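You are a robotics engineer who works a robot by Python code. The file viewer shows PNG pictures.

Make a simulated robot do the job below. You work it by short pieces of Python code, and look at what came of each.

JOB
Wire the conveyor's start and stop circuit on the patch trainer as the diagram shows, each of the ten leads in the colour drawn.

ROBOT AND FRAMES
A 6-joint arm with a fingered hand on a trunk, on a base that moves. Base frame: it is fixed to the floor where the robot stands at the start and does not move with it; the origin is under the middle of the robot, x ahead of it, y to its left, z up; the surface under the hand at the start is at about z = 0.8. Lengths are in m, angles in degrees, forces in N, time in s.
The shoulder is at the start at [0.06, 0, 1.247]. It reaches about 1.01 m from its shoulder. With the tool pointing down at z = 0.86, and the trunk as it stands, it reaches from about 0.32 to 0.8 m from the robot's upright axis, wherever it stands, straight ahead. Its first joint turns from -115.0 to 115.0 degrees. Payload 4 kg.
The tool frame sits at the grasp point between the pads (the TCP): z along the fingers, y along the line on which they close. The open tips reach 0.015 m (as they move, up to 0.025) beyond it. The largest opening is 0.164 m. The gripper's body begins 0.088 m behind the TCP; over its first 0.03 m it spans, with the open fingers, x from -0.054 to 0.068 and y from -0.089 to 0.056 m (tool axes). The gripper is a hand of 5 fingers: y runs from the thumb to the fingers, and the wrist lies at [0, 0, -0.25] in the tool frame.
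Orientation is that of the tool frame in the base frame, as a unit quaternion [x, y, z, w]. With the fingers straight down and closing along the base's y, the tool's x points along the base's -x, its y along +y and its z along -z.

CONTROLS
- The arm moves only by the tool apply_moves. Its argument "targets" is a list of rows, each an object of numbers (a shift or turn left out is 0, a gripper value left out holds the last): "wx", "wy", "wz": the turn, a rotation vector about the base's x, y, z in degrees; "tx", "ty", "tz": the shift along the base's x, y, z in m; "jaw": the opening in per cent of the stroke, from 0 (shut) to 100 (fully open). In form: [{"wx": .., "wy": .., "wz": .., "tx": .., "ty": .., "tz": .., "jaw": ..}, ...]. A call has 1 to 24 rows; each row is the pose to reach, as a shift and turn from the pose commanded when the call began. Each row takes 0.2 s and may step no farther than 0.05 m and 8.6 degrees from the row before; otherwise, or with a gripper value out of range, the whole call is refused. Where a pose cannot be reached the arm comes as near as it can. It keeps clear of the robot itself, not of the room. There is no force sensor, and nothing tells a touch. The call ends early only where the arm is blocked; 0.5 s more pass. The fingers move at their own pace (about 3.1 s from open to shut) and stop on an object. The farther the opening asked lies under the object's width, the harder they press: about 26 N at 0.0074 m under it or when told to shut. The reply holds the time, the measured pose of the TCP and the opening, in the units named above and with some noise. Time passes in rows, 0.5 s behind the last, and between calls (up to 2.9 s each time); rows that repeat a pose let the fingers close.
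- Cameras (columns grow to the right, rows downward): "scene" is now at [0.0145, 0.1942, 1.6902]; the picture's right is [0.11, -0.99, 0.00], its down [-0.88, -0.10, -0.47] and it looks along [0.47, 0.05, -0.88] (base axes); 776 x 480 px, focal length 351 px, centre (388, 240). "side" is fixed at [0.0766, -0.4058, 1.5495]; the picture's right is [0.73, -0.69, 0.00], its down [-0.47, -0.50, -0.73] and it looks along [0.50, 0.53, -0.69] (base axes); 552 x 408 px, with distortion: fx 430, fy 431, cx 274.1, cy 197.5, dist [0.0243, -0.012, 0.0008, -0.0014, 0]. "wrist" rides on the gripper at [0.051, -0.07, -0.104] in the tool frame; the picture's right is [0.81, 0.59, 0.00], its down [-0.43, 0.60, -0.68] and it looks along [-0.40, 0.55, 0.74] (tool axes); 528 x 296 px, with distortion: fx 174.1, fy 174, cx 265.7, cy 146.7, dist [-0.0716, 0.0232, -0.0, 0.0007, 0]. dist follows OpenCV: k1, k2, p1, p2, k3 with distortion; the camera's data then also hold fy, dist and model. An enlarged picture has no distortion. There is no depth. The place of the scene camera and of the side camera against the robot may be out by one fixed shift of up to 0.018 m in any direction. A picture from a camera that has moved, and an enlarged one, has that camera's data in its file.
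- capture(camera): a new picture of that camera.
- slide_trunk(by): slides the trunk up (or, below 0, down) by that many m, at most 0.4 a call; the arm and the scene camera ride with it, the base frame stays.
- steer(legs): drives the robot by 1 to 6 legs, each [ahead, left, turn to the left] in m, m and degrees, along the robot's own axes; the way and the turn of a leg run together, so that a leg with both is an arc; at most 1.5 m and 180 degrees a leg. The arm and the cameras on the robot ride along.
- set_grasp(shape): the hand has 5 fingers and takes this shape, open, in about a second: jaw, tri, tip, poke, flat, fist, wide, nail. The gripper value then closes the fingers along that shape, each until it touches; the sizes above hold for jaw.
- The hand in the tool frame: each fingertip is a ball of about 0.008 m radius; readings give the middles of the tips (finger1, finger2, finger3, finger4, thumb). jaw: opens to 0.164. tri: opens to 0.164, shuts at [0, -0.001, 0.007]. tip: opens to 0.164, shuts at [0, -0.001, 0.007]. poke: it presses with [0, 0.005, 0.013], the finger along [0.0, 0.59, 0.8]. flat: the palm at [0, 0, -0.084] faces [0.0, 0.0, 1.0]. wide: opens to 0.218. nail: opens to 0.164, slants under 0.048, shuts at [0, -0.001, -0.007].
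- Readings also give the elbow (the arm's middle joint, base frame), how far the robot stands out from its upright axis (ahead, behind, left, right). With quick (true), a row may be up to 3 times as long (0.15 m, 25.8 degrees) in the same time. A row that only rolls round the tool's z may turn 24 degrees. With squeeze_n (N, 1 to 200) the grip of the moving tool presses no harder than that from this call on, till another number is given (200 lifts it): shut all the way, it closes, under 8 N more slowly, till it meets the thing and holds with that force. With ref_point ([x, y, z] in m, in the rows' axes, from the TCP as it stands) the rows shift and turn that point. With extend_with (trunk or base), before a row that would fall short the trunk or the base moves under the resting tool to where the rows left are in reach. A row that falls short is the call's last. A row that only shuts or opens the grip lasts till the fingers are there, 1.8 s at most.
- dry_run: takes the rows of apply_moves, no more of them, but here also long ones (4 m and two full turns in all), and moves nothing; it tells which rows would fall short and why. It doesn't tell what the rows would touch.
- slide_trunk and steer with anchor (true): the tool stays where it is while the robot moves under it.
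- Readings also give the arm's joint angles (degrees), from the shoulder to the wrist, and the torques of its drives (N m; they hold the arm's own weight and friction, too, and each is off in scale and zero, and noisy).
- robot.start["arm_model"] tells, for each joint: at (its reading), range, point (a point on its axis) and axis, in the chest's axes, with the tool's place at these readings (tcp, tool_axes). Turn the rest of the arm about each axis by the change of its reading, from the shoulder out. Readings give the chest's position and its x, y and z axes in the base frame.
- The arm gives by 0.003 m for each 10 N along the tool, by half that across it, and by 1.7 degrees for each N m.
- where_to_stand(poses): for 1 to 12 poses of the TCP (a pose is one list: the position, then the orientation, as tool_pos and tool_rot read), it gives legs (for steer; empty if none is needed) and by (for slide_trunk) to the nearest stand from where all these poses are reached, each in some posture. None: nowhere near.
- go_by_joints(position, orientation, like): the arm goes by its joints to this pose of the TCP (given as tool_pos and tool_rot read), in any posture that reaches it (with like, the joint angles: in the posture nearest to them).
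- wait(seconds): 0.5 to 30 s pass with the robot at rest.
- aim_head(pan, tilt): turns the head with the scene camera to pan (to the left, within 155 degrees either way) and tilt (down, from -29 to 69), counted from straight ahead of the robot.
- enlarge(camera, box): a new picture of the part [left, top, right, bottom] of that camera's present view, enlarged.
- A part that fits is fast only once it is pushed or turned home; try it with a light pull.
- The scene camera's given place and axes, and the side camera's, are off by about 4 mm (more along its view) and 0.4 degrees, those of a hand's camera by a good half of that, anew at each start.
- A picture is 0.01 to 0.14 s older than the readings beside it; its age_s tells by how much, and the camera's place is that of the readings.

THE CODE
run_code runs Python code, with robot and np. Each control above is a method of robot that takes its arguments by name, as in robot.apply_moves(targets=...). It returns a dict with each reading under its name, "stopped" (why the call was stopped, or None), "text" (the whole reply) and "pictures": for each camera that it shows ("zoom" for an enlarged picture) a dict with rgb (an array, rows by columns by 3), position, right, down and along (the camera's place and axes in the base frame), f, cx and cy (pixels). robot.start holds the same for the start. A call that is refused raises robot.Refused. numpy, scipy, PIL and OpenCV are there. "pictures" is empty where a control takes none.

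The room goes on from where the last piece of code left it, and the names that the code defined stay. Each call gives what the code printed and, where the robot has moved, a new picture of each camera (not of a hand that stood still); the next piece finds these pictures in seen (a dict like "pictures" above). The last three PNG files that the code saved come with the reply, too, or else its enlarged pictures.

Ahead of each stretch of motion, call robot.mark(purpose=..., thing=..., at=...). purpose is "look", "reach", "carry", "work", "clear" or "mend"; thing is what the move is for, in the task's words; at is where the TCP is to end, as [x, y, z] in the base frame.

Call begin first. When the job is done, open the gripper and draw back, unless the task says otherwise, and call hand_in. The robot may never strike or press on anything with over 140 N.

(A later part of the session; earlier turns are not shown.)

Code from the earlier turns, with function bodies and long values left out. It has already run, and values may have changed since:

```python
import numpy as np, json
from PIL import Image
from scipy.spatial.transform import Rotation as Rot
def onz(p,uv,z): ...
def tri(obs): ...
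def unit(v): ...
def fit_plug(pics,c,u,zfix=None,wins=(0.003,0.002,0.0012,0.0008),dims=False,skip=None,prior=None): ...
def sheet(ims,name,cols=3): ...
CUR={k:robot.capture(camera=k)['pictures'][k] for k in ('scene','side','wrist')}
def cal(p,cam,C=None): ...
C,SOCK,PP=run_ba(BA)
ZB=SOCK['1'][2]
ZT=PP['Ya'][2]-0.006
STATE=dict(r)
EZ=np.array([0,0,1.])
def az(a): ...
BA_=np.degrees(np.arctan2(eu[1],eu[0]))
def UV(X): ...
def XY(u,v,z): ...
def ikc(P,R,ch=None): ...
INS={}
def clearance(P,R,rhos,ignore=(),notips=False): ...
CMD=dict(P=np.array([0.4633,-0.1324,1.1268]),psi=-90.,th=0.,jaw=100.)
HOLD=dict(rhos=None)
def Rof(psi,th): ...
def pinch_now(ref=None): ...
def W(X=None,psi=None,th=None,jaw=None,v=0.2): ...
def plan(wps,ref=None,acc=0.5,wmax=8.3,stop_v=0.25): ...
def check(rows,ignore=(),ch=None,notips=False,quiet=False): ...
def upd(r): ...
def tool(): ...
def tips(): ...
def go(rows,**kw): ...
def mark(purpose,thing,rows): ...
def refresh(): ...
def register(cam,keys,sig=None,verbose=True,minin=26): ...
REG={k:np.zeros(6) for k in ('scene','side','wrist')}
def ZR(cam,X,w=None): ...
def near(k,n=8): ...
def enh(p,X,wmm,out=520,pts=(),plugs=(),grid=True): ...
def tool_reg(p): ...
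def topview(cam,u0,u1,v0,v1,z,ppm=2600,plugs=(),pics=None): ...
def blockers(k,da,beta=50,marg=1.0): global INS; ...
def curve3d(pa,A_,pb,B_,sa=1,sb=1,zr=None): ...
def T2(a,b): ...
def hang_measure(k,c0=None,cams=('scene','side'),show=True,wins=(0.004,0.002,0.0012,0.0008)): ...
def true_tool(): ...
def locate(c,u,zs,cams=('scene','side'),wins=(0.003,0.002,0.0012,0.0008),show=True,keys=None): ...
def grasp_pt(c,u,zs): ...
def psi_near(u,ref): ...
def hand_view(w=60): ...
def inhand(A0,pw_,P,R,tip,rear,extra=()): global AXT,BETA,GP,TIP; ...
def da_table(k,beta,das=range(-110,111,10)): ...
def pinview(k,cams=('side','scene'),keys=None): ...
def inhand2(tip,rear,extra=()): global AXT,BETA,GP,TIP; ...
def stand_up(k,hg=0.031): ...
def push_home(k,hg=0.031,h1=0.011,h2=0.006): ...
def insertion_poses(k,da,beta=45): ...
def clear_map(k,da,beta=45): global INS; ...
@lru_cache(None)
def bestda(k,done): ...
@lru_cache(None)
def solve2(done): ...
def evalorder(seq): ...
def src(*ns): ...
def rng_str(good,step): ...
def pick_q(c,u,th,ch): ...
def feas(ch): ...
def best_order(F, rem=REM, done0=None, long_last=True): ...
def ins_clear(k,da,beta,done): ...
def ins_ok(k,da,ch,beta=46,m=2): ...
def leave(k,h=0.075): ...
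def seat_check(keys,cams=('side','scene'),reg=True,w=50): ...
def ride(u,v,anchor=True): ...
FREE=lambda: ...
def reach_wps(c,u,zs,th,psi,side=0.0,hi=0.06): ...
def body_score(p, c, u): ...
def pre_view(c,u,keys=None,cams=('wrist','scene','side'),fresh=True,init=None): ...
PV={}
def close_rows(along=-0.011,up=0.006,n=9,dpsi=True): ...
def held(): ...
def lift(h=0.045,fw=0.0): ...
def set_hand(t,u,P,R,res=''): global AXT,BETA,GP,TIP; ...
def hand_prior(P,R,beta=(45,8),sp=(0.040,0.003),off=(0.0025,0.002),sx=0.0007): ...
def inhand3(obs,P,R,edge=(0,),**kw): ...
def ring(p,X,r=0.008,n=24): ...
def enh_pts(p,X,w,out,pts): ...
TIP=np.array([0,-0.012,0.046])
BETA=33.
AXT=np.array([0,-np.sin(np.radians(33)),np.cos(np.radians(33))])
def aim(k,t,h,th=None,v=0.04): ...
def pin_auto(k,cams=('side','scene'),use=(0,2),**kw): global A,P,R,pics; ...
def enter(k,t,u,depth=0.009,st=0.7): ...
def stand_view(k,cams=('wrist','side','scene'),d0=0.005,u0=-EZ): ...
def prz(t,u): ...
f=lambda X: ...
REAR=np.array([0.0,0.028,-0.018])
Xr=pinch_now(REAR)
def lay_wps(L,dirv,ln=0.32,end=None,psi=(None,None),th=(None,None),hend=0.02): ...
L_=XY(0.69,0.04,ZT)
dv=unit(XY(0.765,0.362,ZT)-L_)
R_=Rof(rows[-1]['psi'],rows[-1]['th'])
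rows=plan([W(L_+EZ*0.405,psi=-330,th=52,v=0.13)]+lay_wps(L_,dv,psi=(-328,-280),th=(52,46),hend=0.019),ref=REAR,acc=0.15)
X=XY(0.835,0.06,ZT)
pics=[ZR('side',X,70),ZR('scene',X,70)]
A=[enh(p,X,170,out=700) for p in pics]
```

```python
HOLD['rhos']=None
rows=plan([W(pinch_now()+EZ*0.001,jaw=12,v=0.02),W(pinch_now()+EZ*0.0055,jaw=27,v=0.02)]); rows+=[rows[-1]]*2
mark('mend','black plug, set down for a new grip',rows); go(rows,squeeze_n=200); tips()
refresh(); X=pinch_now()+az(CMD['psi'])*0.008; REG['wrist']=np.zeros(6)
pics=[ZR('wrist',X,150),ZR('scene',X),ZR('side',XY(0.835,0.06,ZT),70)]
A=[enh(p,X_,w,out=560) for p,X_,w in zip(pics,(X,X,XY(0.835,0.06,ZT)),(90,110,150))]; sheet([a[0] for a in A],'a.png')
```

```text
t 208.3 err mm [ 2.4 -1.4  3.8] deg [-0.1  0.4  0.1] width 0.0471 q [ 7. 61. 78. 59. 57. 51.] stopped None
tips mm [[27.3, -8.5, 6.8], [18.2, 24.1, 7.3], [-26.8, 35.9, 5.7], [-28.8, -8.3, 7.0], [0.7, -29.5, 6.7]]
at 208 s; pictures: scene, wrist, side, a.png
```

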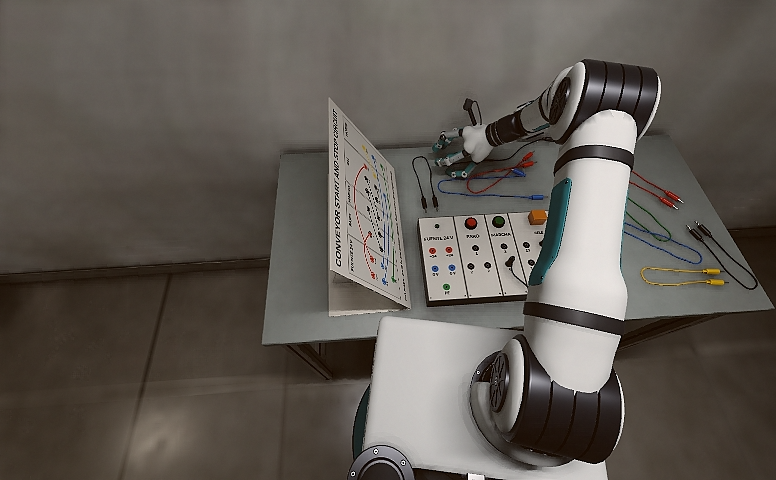

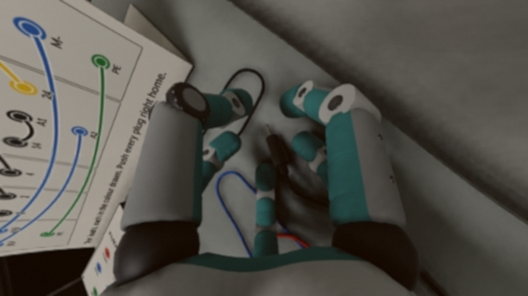

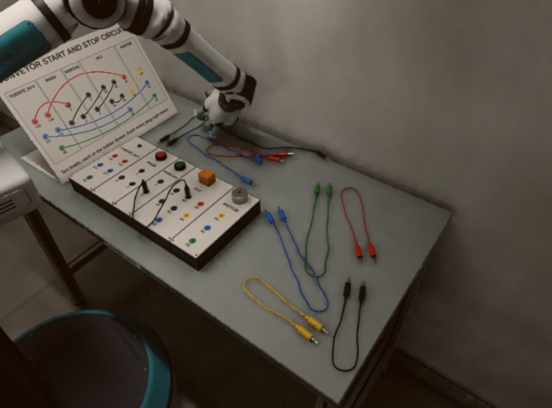

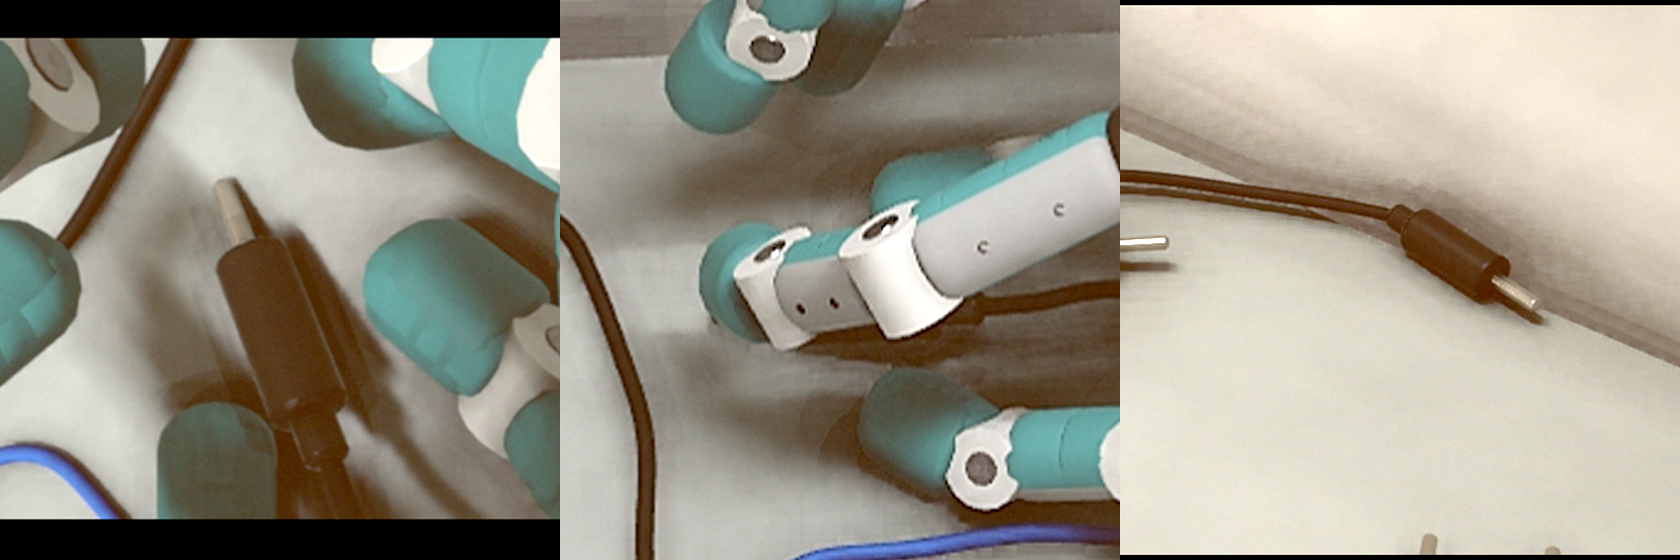

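```python
c0=onz(pics[0],A[0][1]((281,330)),ZT+0.006); t0=onz(pics[0],A[0][1]((222,180)),ZT+0.006); u0=unit(t0-c0)
c,u,info=fit_plug([pics[0]],t0-u0*0.0305,u0,zfix=ZT+0.006,wins=(0.002,0.0012,0.0008)); print(np.round(UV(c),4),psi_near(u,CMD['psi']),info['med'])
rows=plan([W(pinch_now()+EZ*0.010,jaw=27,v=0.03)]); rows+=[rows[-1]]; go(rows); tips()
c2,u2=pre_view(c,u)
```

```text
[0.7659 0.3838 0.8035] -284.1840451574055 0.117
t 209.4 err mm [ 3.  -1.3  2.4] deg [0.  0.4 0.1] width 0.0483 q [ 7. 60. 79. 59. 57. 52.] stopped None
tips mm [[27.3, -8.5, 6.8], [18.2, 24.1, 7.3], [-30.5, 44.6, 8.3], [-28.8, -8.3, 7.0], [0.7, -29.5, 6.7]]
true-cmd [ 1.8 -0.8  3.4] plug moved [ 0.7  1.  -0. ] 1.0 0.092 [59] 2.1 | tips along/left/up [[-0.5, -26.4, 23.1], [-17.0, 21.4, 8.0]]
at 209 s; pictures: scene, wrist, side, a.png
```

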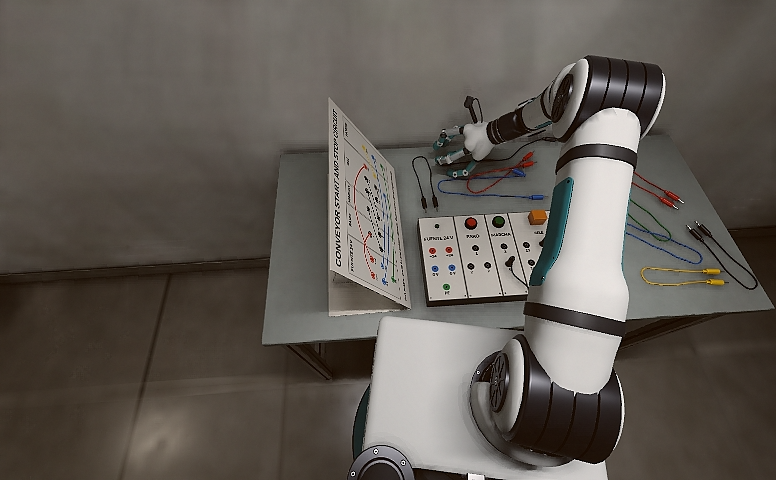

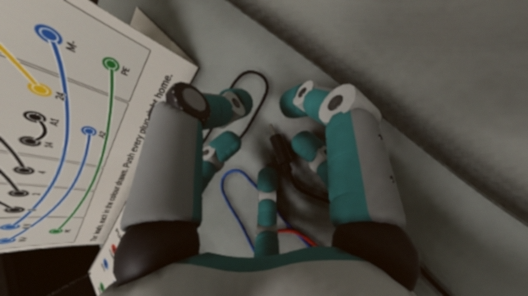

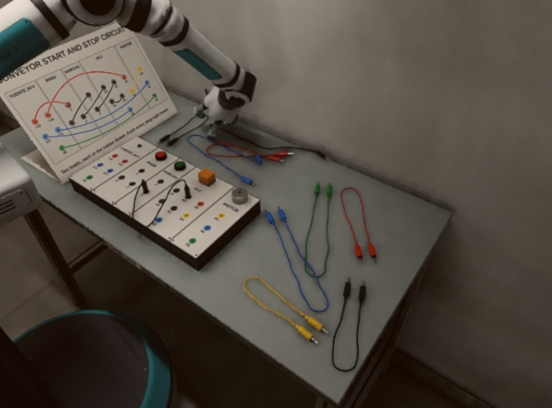

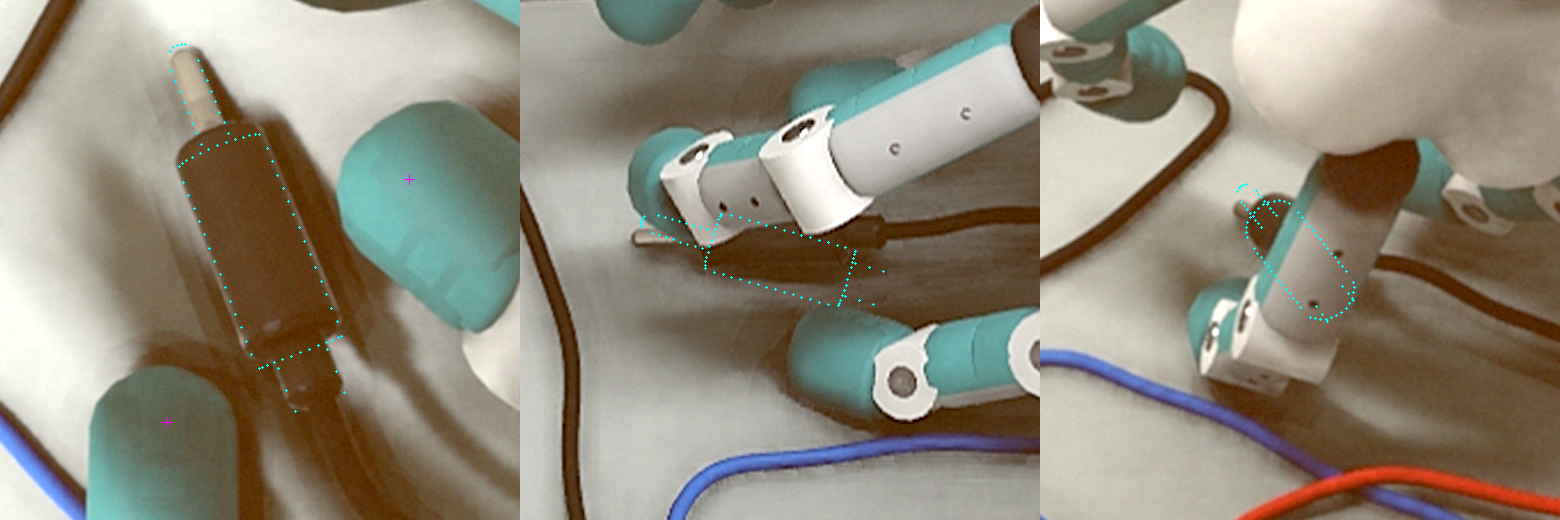

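```python
refresh()
for cam in ('side','scene'): register(cam,FREE(),verbose=False)
pics=[ZR('wrist',c,150),ZR('scene',c),ZR('side',c)]
X=c-u*0.02
A=[enh(p,X,w,out=640) for p,w in zip(pics,(110,130,130))]; sheet([a[0] for a in A],'a.png'); print(STATE['fingertips'])
```

```text
[[0.0273, -0.0085, 0.0068], [0.0182, 0.0241, 0.0073], [-0.0305, 0.0446, 0.0083], [-0.0288, -0.0083, 0.007], [0.0007, -0.0295, 0.0067]]
at 209 s; pictures: a.png
```

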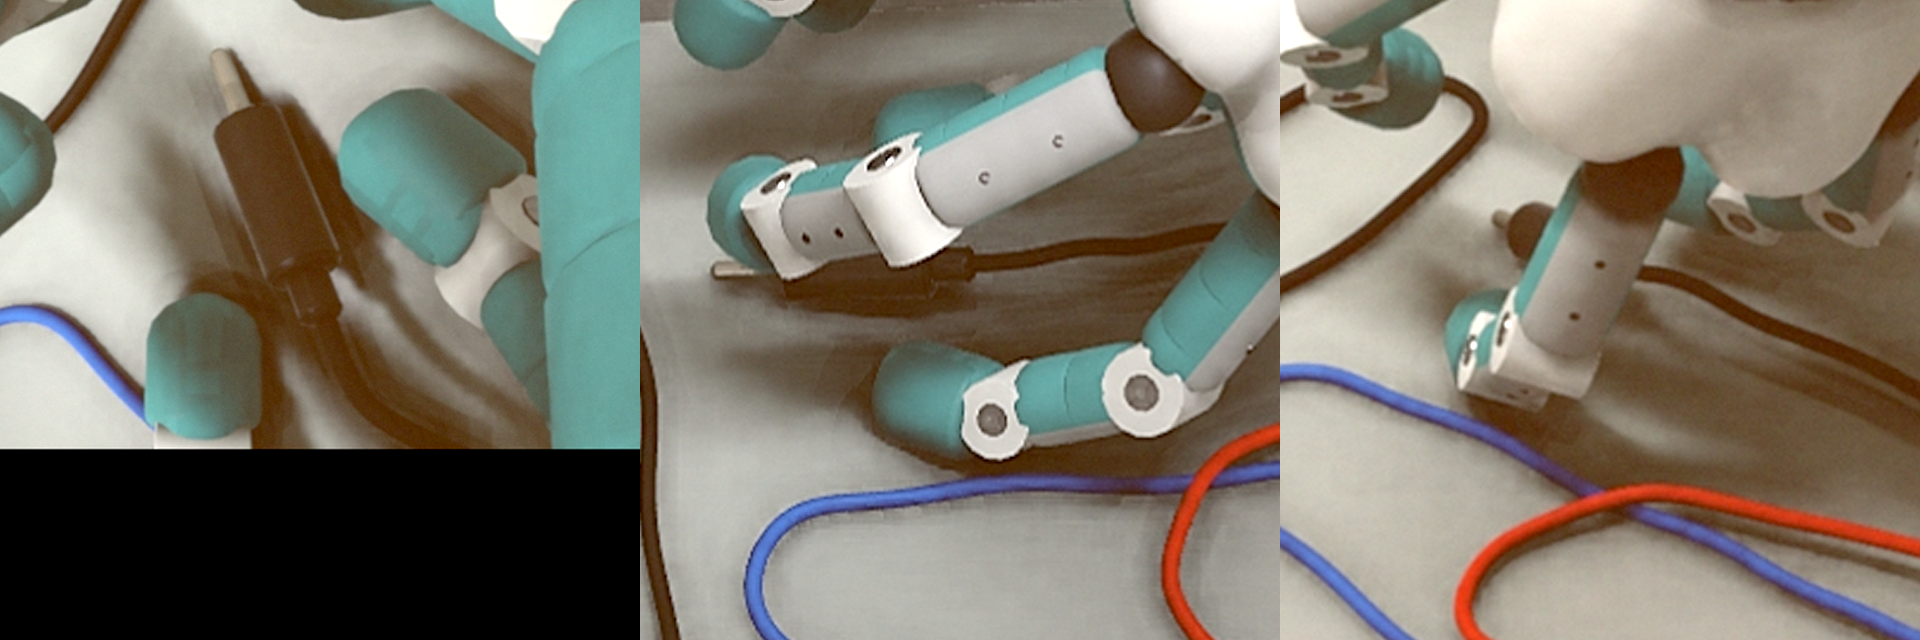

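```python
for nm,o in (('tip',((0,(219,49)),(1,(71,271)),(2,(212,216)))),('rear',((0,(321,320)),(1,(335,264))))):
    ob=[(pics[i],A[i][1](xy)) for i,xy in o]; X,res=tri(ob); print(nm,np.round(UV(X)-[0,0,ZT],4),np.round(np.array(res)*1e3,1),[np.round(UV(onz(p,q,ZT+0.006))[:2],4).tolist() for p,q in ob])
P,R=tool_reg(cal(CUR['wrist'],'wrist')); print(np.round((P-CMD['P'])*1e3,1), np.round(Rot.from_matrix(R@Rof(CMD['psi'],CMD['th']).T).as_rotvec(degrees=True),2),REG)
```

```text
tip [0.7776 0.4135 0.0014] [0.4 0.2 0.5] [[0.7791, 0.4115], [0.7738, 0.4143], [0.7725, 0.4088]]
rear [0.762  0.364  0.0179] [0.3 0.3] [[0.7577, 0.3655], [0.7719, 0.3602]]
[ 1.  -1.1  3.8] [-0.17  0.32  0.2 ] {'scene': array([-0.1584, -0.3506, -0.0615, -0.0296, -0.0126,  0.0054]), 'side': array([-0.1822, -0.0899,  0.3905,  0.003 , -0.0025,  0.0059]), 'wrist': array([ 0.4086, -0.8681,  0.0986,  0.0411, -0.0319, -0.0144])}
at 209 s; pictures: none, as the robot has not moved
```

```python
t0=XY(0.7776,0.4135,ZT+0.002); u0=unit(t0-XY(0.762,0.364,ZT+0.0175))
c,u,info=fit_plug(pics,t0-u0*0.0305,u0,wins=(0.0012,0.0008)); t=c+u*0.0305; print(np.round(UV(t)-[0,0,ZT],4),np.round(u,3),psi_near(u,CMD['psi']),info['n'],info['med'])
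def rel_tips(c,u,P=None,R=None):
    if P is None: P,R=true_tool()
    T=P+np.array(STATE['fingertips'])@R.T; L=unit(np.cross(EZ,u)); n=np.cross(u,L)
    return np.array([[(x-c)@u,(x-c)@L,(x-c)@n] for x in T[1:3]])
print(np.round(rel_tips(c,u)*1e3,1))
uh=unit(u*[1,1,0]); Lh=np.cross(EZ,uh)
rows=plan([W(pinch_now()+Lh*0.007-uh*0.008+EZ*0.004,jaw=23,v=0.03)]); rows+=[rows[-1]]*3; go(rows); tips()
```

```text
[0.7778 0.413  0.0017] [ 0.119  0.948 -0.295] -277.1726697413969 [63, 50, 30] 0.168
[[ -8.  -24.2  10.5]
 [-14.4  25.1  -7.3]]
t 210.6 err mm [-1.1 -2.2  0.1] deg [-0.   0.2  0.2] width 0.0364 q [ 8. 59. 81. 59. 57. 50.] stopped None
tips mm [[25.2, -7.3, 7.3], [16.1, 20.9, 6.5], [-15.5, 21.4, 6.6], [-26.4, -7.9, 6.8], [-0.4, -27.4, 6.5]]
at 211 s; pictures: scene, wrist, side
```

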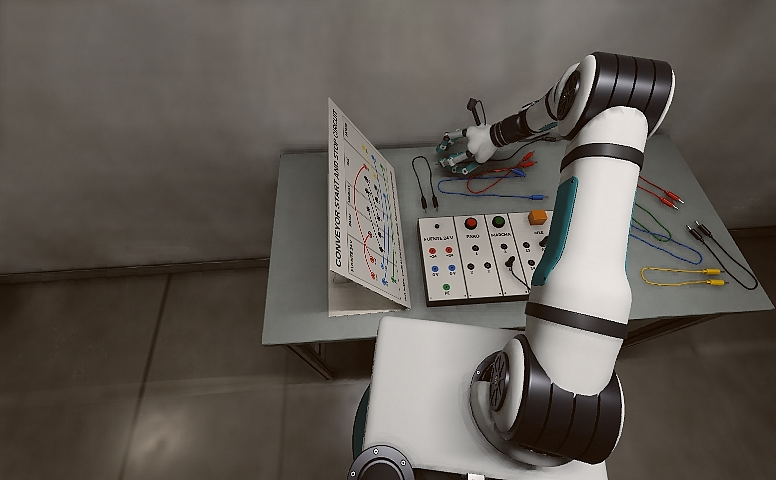

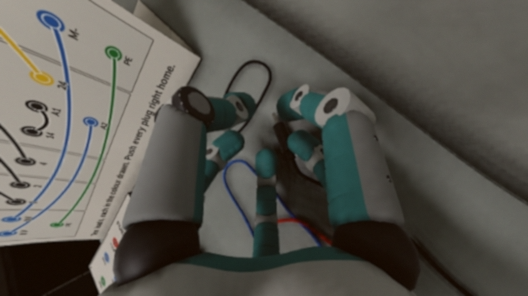

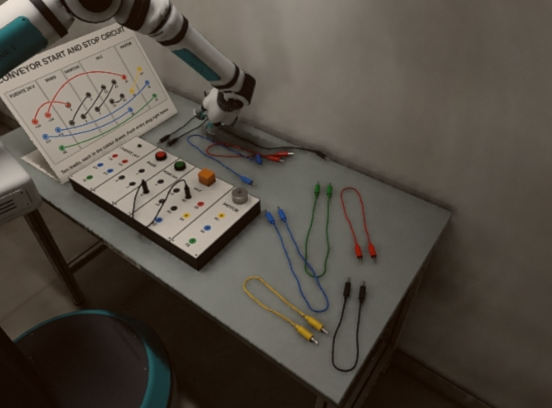

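```python
def pre3(c,u,cams=('scene','side'),use=(0,),keys=None):
    refresh(); register('wrist',keys or FREE(),verbose=False); P,R=true_tool()
    for cam in cams: register(cam,FREE(),verbose=False)
    ps=[ZR('wrist',c,130)]+[ZR(cam,c) for cam in cams]
    pr=lambda cc,uu:np.array([(cc[2]-c[2])*1e3*2,(uu[2]-u[2])*60])
    c2,u2,info=fit_plug([ps[i] for i in use],c,u,wins=(0.002,0.0012,0.0008),prior=pr)
    tl=rel_tips(c2,u2,P,R); PV.update(tl3=tl,c=c2,u=u2)
    print('true-cmd',np.round((P-CMD['P'])*1e3,1),'moved',np.round((c2-c)*1e3,1),np.round(u2,3),info['n'],info['med'],'| tips along/left/normal',np.round(tl*1e3,1).tolist())
    T=P+np.array(STATE['fingertips'])@R.T
    sheet([enh(p,c2,w,plugs=[(c2,u2)],pts=T[1:3] if i==0 else ())[0] for i,(p,w) in enumerate(zip(ps,(70,100,100)))],'a.png'); return c2,u2
c2,u2=pre3(c,u)
```

```text
true-cmd [-0.9 -1.7  2.5] moved [-2.1 -0.4  0. ] [ 0.156  0.942 -0.296] [53] 0.154 | tips along/left/normal [[-15.8, -15.1, 14.3], [-15.8, 16.5, 13.9]]
at 211 s; pictures: a.png
```

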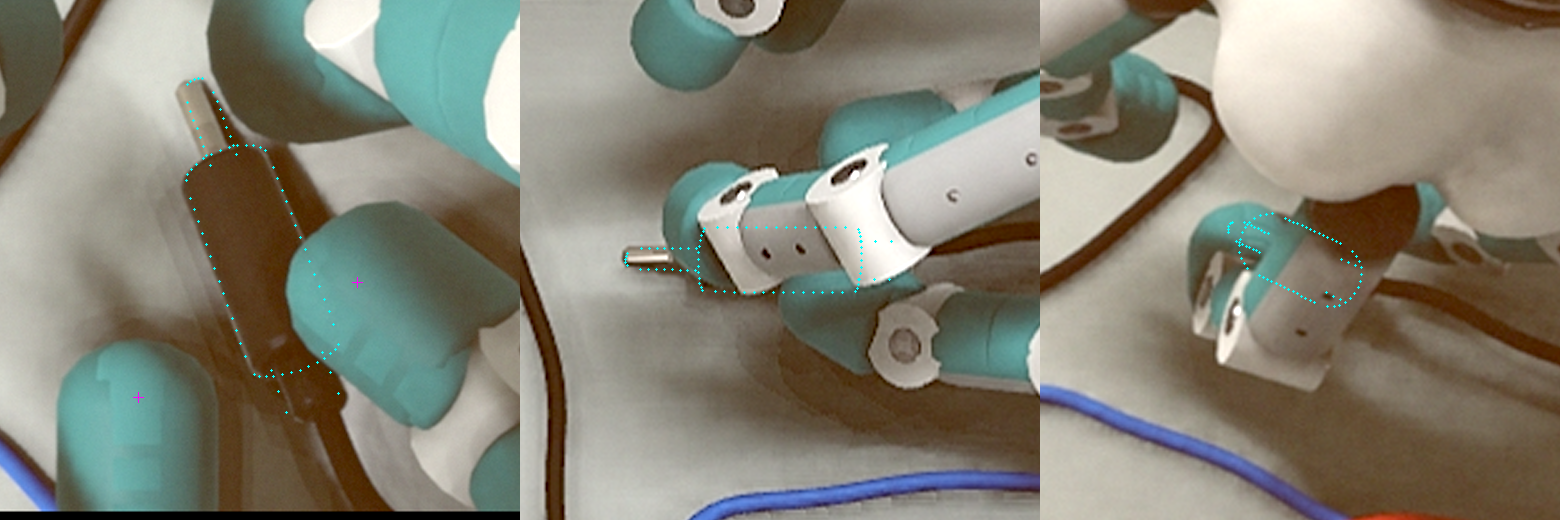

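```python
m=PV['tl3'].mean(0); u=PV['u']; L=unit(np.cross(EZ,u)); n=np.cross(u,L); d=u*(-0.0075-m[0])-L*m[1]+n*(-0.002-m[2]); X=pinch_now()
rows=plan([W(X+d*0.3+u*0.003,jaw=25.5,v=0.03),W(X+d,jaw=24,v=0.03)]); rows+=[dict(rows[-1],jaw=21)]+[dict(rows[-1],jaw=0.)]*8
mark('mend','black plug, new grip',rows); go(rows,squeeze_n=10)
if held():
    rows=lift(0.04); robot.mark(purpose='carry',thing='black plug to socket 13',at=[float(x) for x in SOCK['13']+EZ*0.03]); go(rows); tips()
A,pics,P,R=hand_view()
```

```text
t 219.2 err mm [ 1.7 -1.2 -0.1] deg [-0.   0.2  0.2] width 0.0291 q [ 8. 61. 80. 60. 56. 49.] stopped None
tips mm [[10.2, -4.2, -0.4], [11.7, 9.4, 1.7], [-12.0, 10.3, 2.4], [-10.4, -3.8, 0.2], [0.4, -14.7, 1.0]]
t 220.3 err mm [ 1.1 -0.7 -0.5] deg [-0.   0.2  0.1] width 0.0291 q [ 8. 56. 82. 58. 57. 52.] stopped None
tips mm [[10.2, -4.2, -0.4], [11.7, 9.4, 1.7], [-12.0, 10.3, 2.4], [-10.4, -3.8, 0.2], [0.4, -14.7, 1.0]]
at 221 s; pictures: scene, wrist, side, a.png
```

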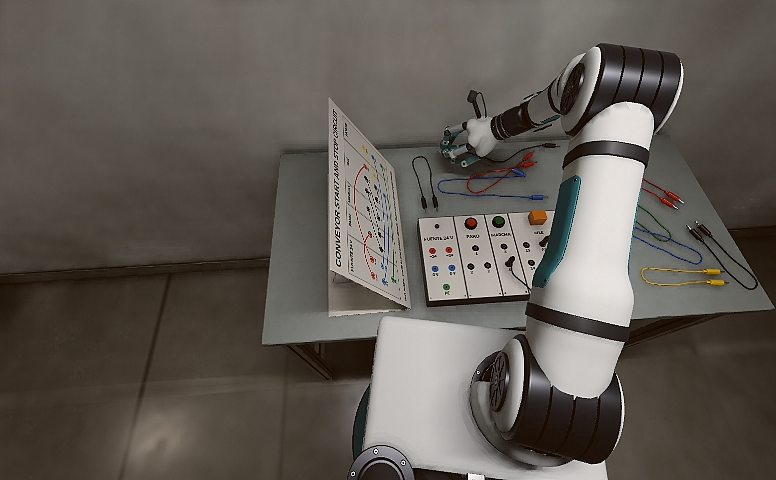

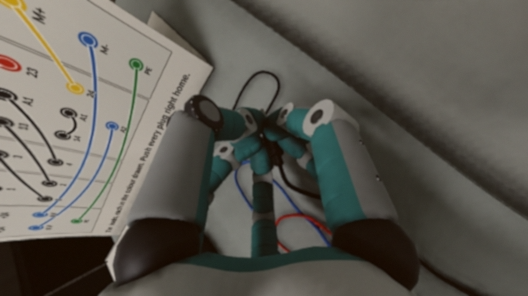

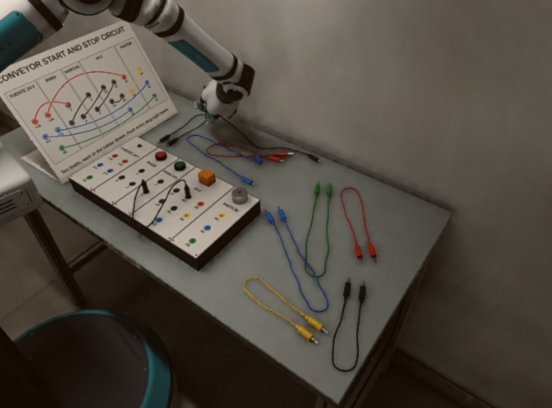

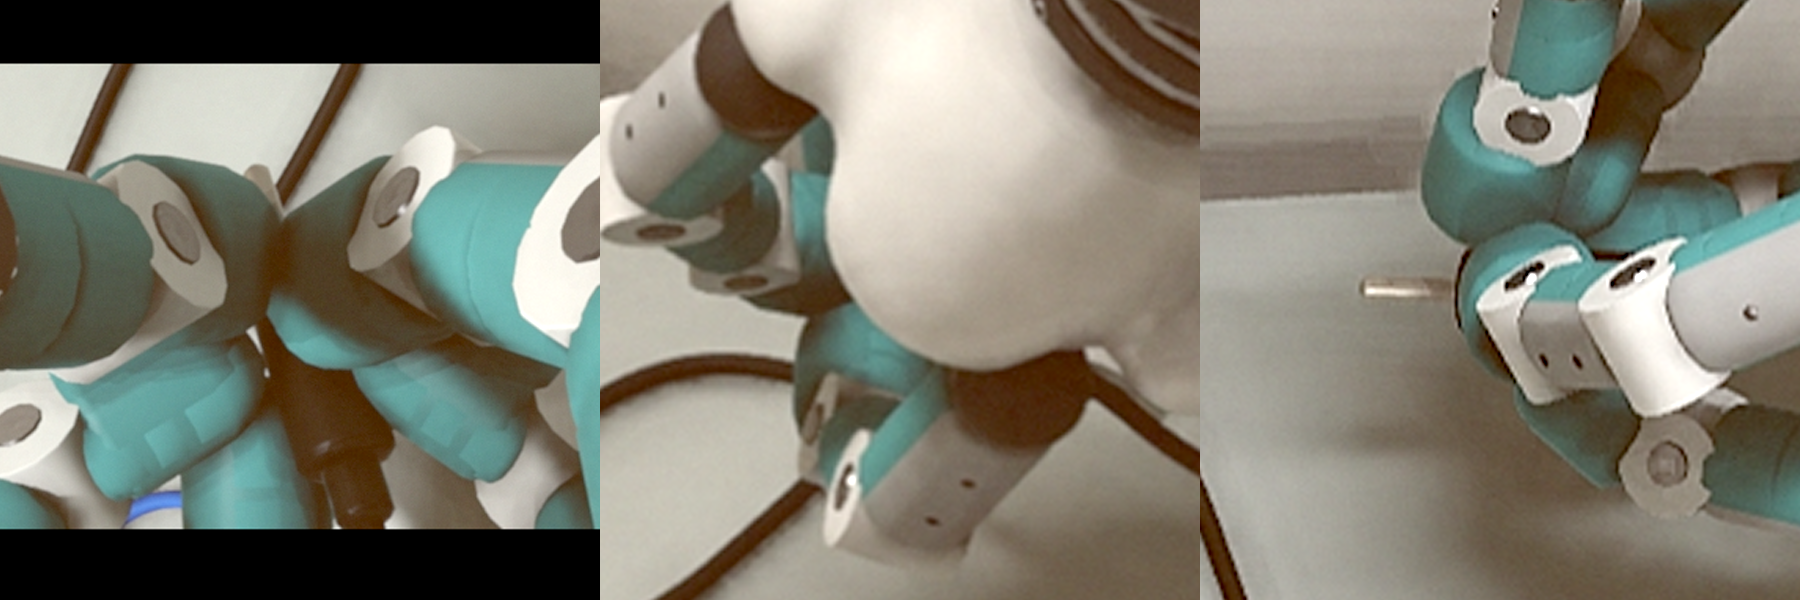

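```python
t,u=inhand3([(0,(256,166),0.0),(0,(344,445),0.045),(2,(162,288),0.0),(2,(256,290),0.016)],P,R,edge=(),beta=(27,10),sp=(0.034,0.006),off=(0.0,0.004))
c=t-u*0.0305
sheet([enh(pics[0],c,70,out=500,plugs=[(c,u)])[0],enh(pics[2],c,70,out=500,plugs=[(c,u)])[0]],'a.png')
print(np.round(STATE['fingertips'],4)); T=np.array(STATE['fingertips'])
for x in T: s=(TIP-x)@AXT; print(round(s*1e3,1),round(np.linalg.norm(TIP-AXT*s-x)*1e3,1))
```

```text
tip [ 0.7 -8.2 33.9] axis [ 0.003 -0.429  0.903] beta 25.4 pinch from tip 36.6 off axis -2.6 thumb behind tip 27.0 [ 0.07 -0.25 -0.04  0.32 -0.71  0.36  0.61 -0.3   0.21  0.02 -0.13  0.09 -0.03]
[[ 0.0102 -0.0042 -0.0004]
 [ 0.0117  0.0094  0.0017]
 [-0.012   0.0103  0.0024]
 [-0.0104 -0.0038  0.0002]
 [ 0.0004 -0.0147  0.001 ]]
32.7 14.7
36.6 11.3
36.5 13.0
32.4 15.2
27.0 20.0
at 221 s; pictures: a.png
```

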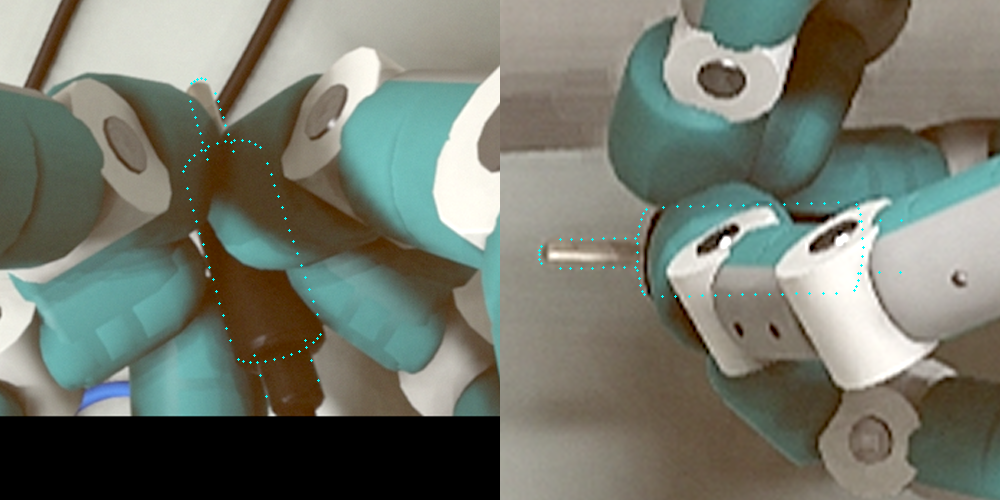

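```python
HOLD['rhos']=np.array(STATE['fingertips']); k='13'; S_=SOCK[k]
def ins_clear2(k,da,hs=(0.008,-0.005,-0.016)):
    R_=Rof(BA_+180+da,-BETA); return [clearance(SOCK[k]+EZ*h-R_@TIP,R_,HOLD['rhos'],ignore=('table',))[:2] for h in hs],ikc(SOCK[k]-R_@TIP,R_)
for da in (-110,-100,-90,-80):
    cl,q=ins_clear2(k,da); print(da,[(float(a),b,c_) for a,b,c_ in cl[-1]],np.round(q[3:]))
ps=BA_+180-100-360
rows=plan([W(XY(0.70,0.35,ZB+0.04),psi=-280,th=20),W(XY(0.56,0.265,ZB+0.045),psi=-272,th=-18),W(S_+EZ*0.025,psi=ps,th=-BETA,v=0.12),W(S_+EZ*0.008,v=0.05)],ref=TIP)
if check(rows):
    mark('carry','black plug to socket 13',rows); go(rows); tips(); t,u=pin_auto(k,use=(0,2,3))
```

```text
-110 [(-0.2, 'plug 4', 'f4'), (2.0, 'board', 'f5tip')] [129. -44.  37. 139.]
-100 [(-2.3, 'plug 4', 'f4'), (2.0, 'board', 'f5tip')] [133. -51.  34. 137.]
-90 [(2.0, 'board', 'f5tip'), (3.6, 'plug 4', 'f4')] [136. -59.  29. 135.]
-80 [(2.0, 'board', 'f5tip'), (13.2, 'plug 4', 'f4')] [139. -69.  25. 135.]
15 rows; joints [ -2.  21.  85. -50.  34.  54.] [  7.  54. 133.  55.  55. 135.] jump 12 OK | nearest [(20.1, 'plug 4', 'f4', 14), (25.9, 'plug A1t', 'f2tip', 14), (26.0, 'board', 'f5tip', 14)]
t 224.1 err mm [ 0.2 -1.2 -0.8] deg [-0.   0.1 -0.4] width 0.0291 q [ -1.  23. 133. -49.  35. 135.] stopped None
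tips mm [[10.2, -4.2, -0.4], [11.7, 9.4, 1.7], [-12.0, 10.3, 2.4], [-10.4, -3.8, 0.2], [0.4, -14.7, 1.0]]
wrist 3(-2.6,-1.0|8.3,48) 13(-2.3,-2.0|8.2,48) 2R(-4.0,-0.1|8.2,48)
 -> [ 0.39 -2.39  0.83  0.   -0.05 -0.13] rms 0.3
true-cmd [0.5 0.5 0.8] tip-socket [0.45 0.37 8.81] axis [ 0.0024 -0.0036 -1.    ]
tip [-0.5 -7.9 35. ] axis [-0.028 -0.419  0.908] beta 24.8 pinch from tip 37.4 off axis -2.2 thumb behind tip 28.0 ([11, 52, 43], 0.122)
tip-socket [-0.75 -0.43  7.98] axis [-0.029 -0.014 -0.999]
at 231 s; pictures: scene, wrist, side, a.png
```

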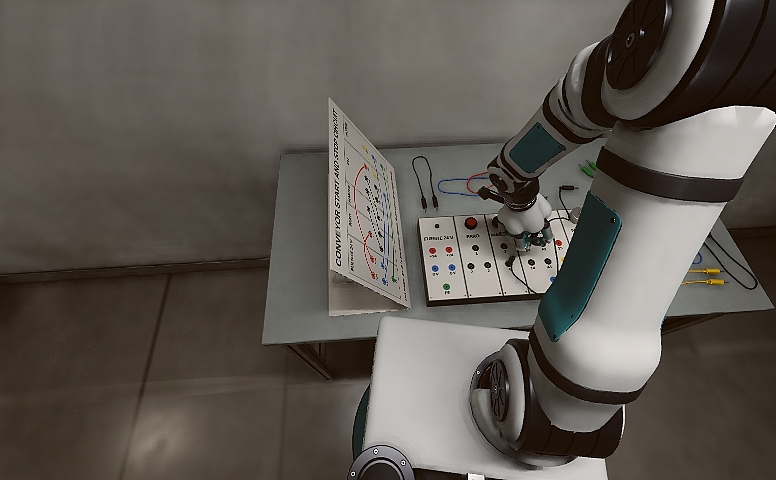

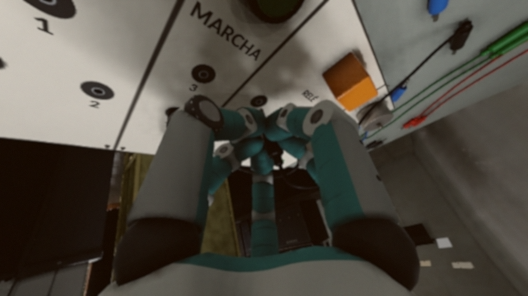

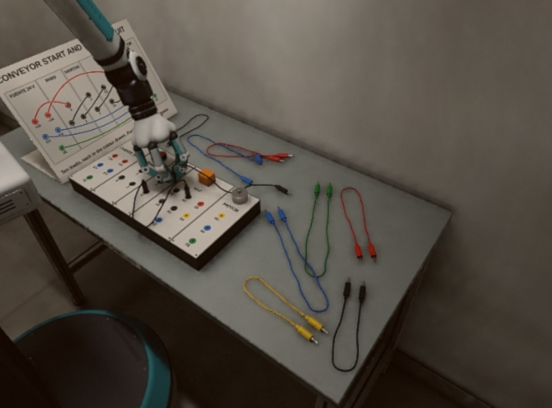

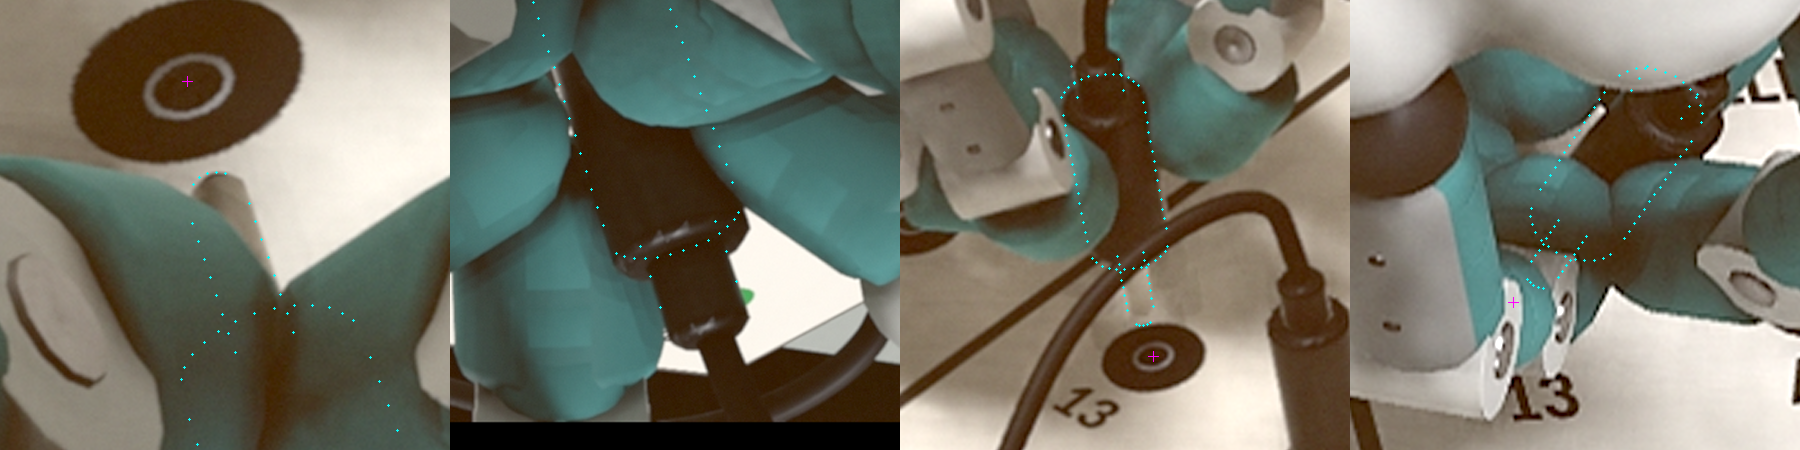

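```python
t=t+np.array([0.0,0.0003,0])
off=t-pinch_now(TIP)
rows=plan([W(S_+EZ*0.002-off,v=0.02),W(S_-EZ*0.0025-off,v=0.02),W(S_-EZ*0.007-off,psi=CMD['psi']+4,v=0.015)],ref=TIP)
mark('work','black plug into socket 13',rows); go(rows); tips(); c,u=stand_view(k,d0=0.006)
```

```text
t 232.0 err mm [0.1 0.4 1. ] deg [-0.3  0.4 -0.1] width 0.0291 q [ -2.  25. 134. -54.  32. 136.] stopped None
tips mm [[10.2, -4.2, -0.4], [11.7, 9.4, 1.7], [-12.0, 10.3, 2.4], [-10.4, -3.8, 0.2], [0.4, -14.7, 1.0]]
depth 6.6 axis [-0.048 -0.007 -0.999] [57] 0.093
at 238 s; pictures: scene, wrist, side, a.png
```

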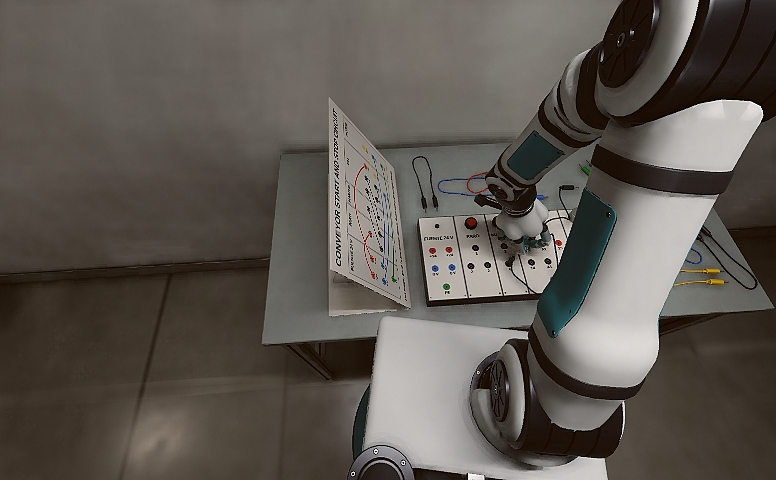

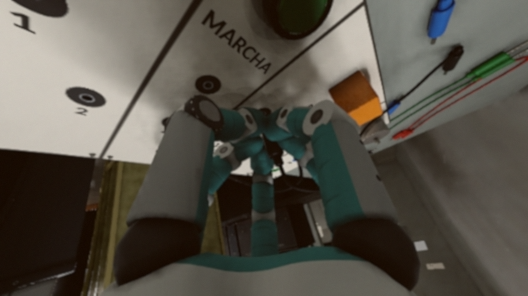

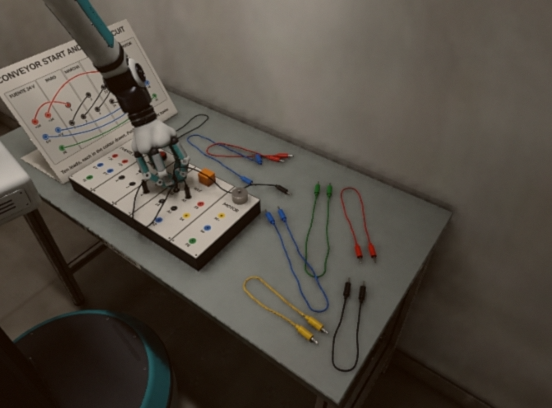

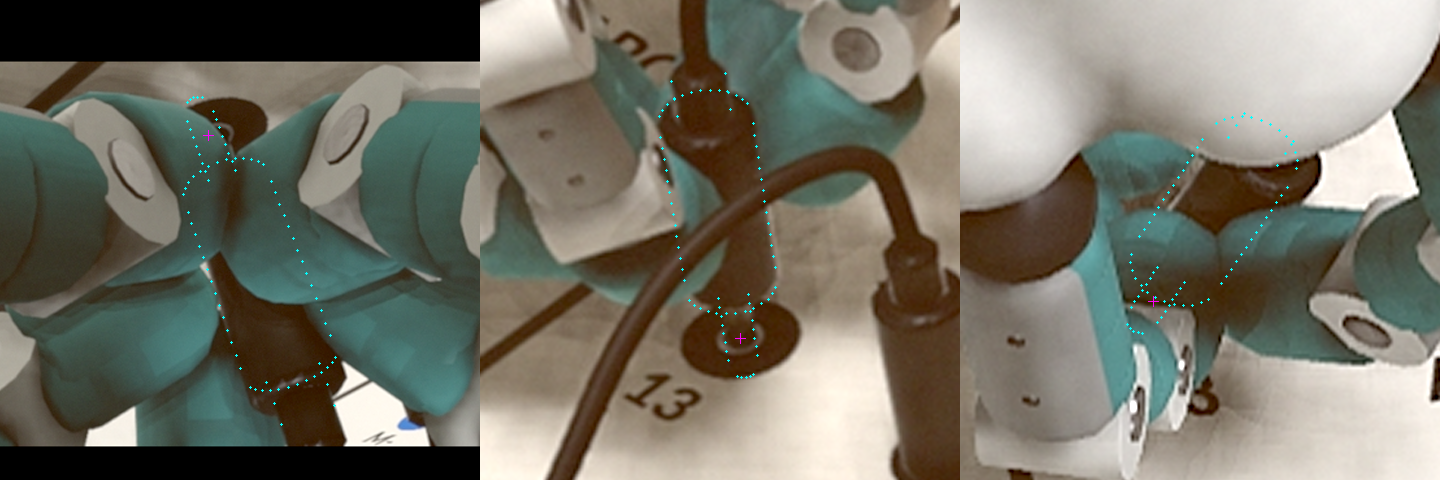

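```python
X=pinch_now(TIP)
rows=plan([W(X-EZ*0.001,psi=CMD['psi']+11,v=0.003),W(X-EZ*0.0175,v=0.018)],ref=TIP); print(len(rows)); check(rows)
go(rows,squeeze_n=200); tips()
refresh(); register('side',near(k,11),verbose=False); REG['wrist']=np.zeros(6)
pl=[(S_+EZ*0.0145,-EZ)]
sheet([enh(ZR(cam,S_+EZ*0.02),S_+EZ*0.018,65,plugs=pl)[0] for cam in ('side','scene')],'a.png')
```

```text
7
7 rows; joints [ -1.  24. 136. -71.  26. 137.] [ -1.  27. 137. -62.  28. 142.] jump 8 OK | nearest [(-6.5, 'board', 'f5tip', 6), (4.9, 'plug 4', 'f4', 6), (11.5, 'MARCHA', 'f1', 6)]
t 241.6 err mm [0.  0.3 5.7] deg [-0.4 -0.  -0. ] width 0.0292 q [ -1.  26. 137. -68.  27. 140.] stopped None
tips mm [[7.3, -2.4, -1.8], [11.3, 8.9, 1.0], [-11.0, 7.8, 1.1], [-7.1, -3.3, -1.7], [0.0, -10.0, 0.0]]
at 243 s; pictures: scene, wrist, side, a.png
```

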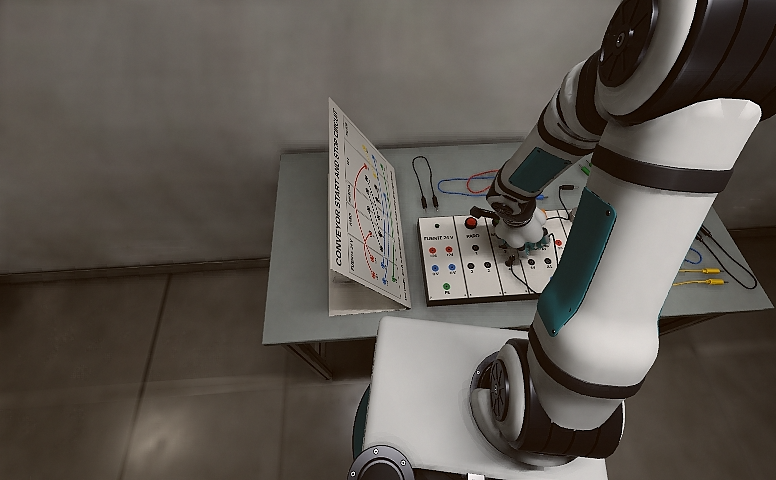

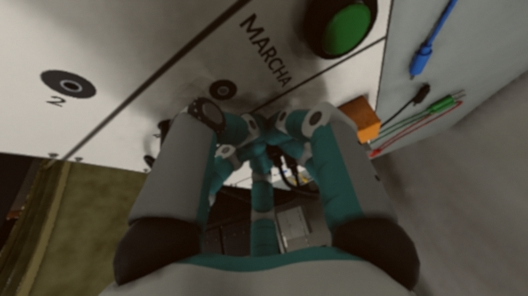

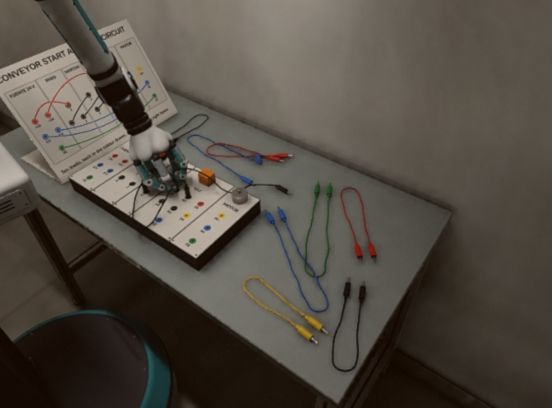

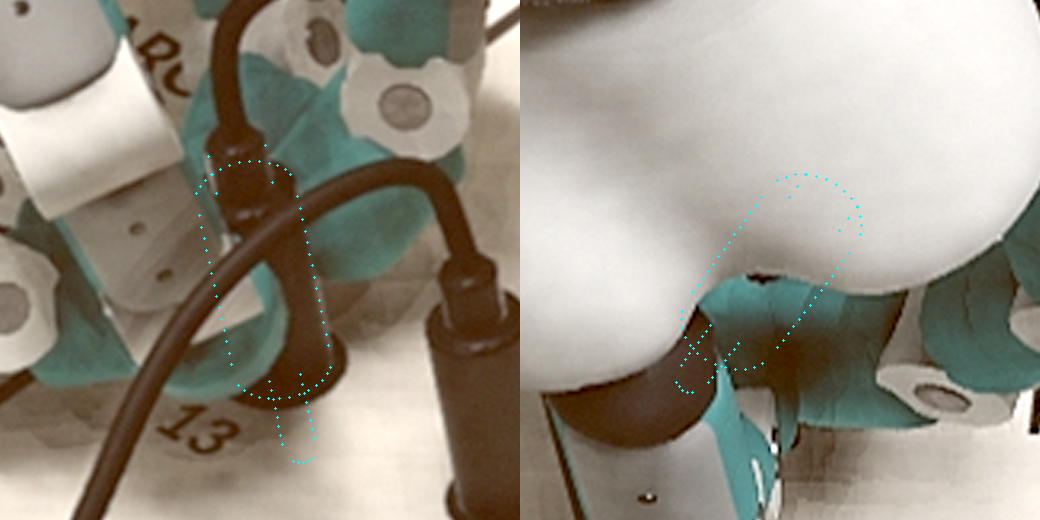

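```python
z0=tool()[0][2]
rows=plan([W(pinch_now(TIP)-EZ*0.003,v=0.015)],ref=TIP); go(rows); print('advance mm',round((z0-tool()[0][2])*1e3,1)); tips(); INS['13']=1
refresh(); register('scene',FREE(),verbose=False)
TV=(0.52,0.80,-0.06,0.30,2600); topview('side',*TV[:4],ZT+0.006,ppm=TV[4]).save('a.png')
```

```text
t 245.9 err mm [-0.4  0.7  7.2] deg [-0.4 -0.1 -0. ] width 0.0295 q [ -1.  26. 137. -69.  27. 141.] stopped None
advance mm 1.5
tips mm [[7.3, -2.4, -1.8], [11.3, 8.9, 1.0], [-11.3, 8.6, 0.9], [-7.8, -2.3, -2.4], [0.0, -10.0, 0.0]]
at 248 s; pictures: scene, wrist, side, a.png
```

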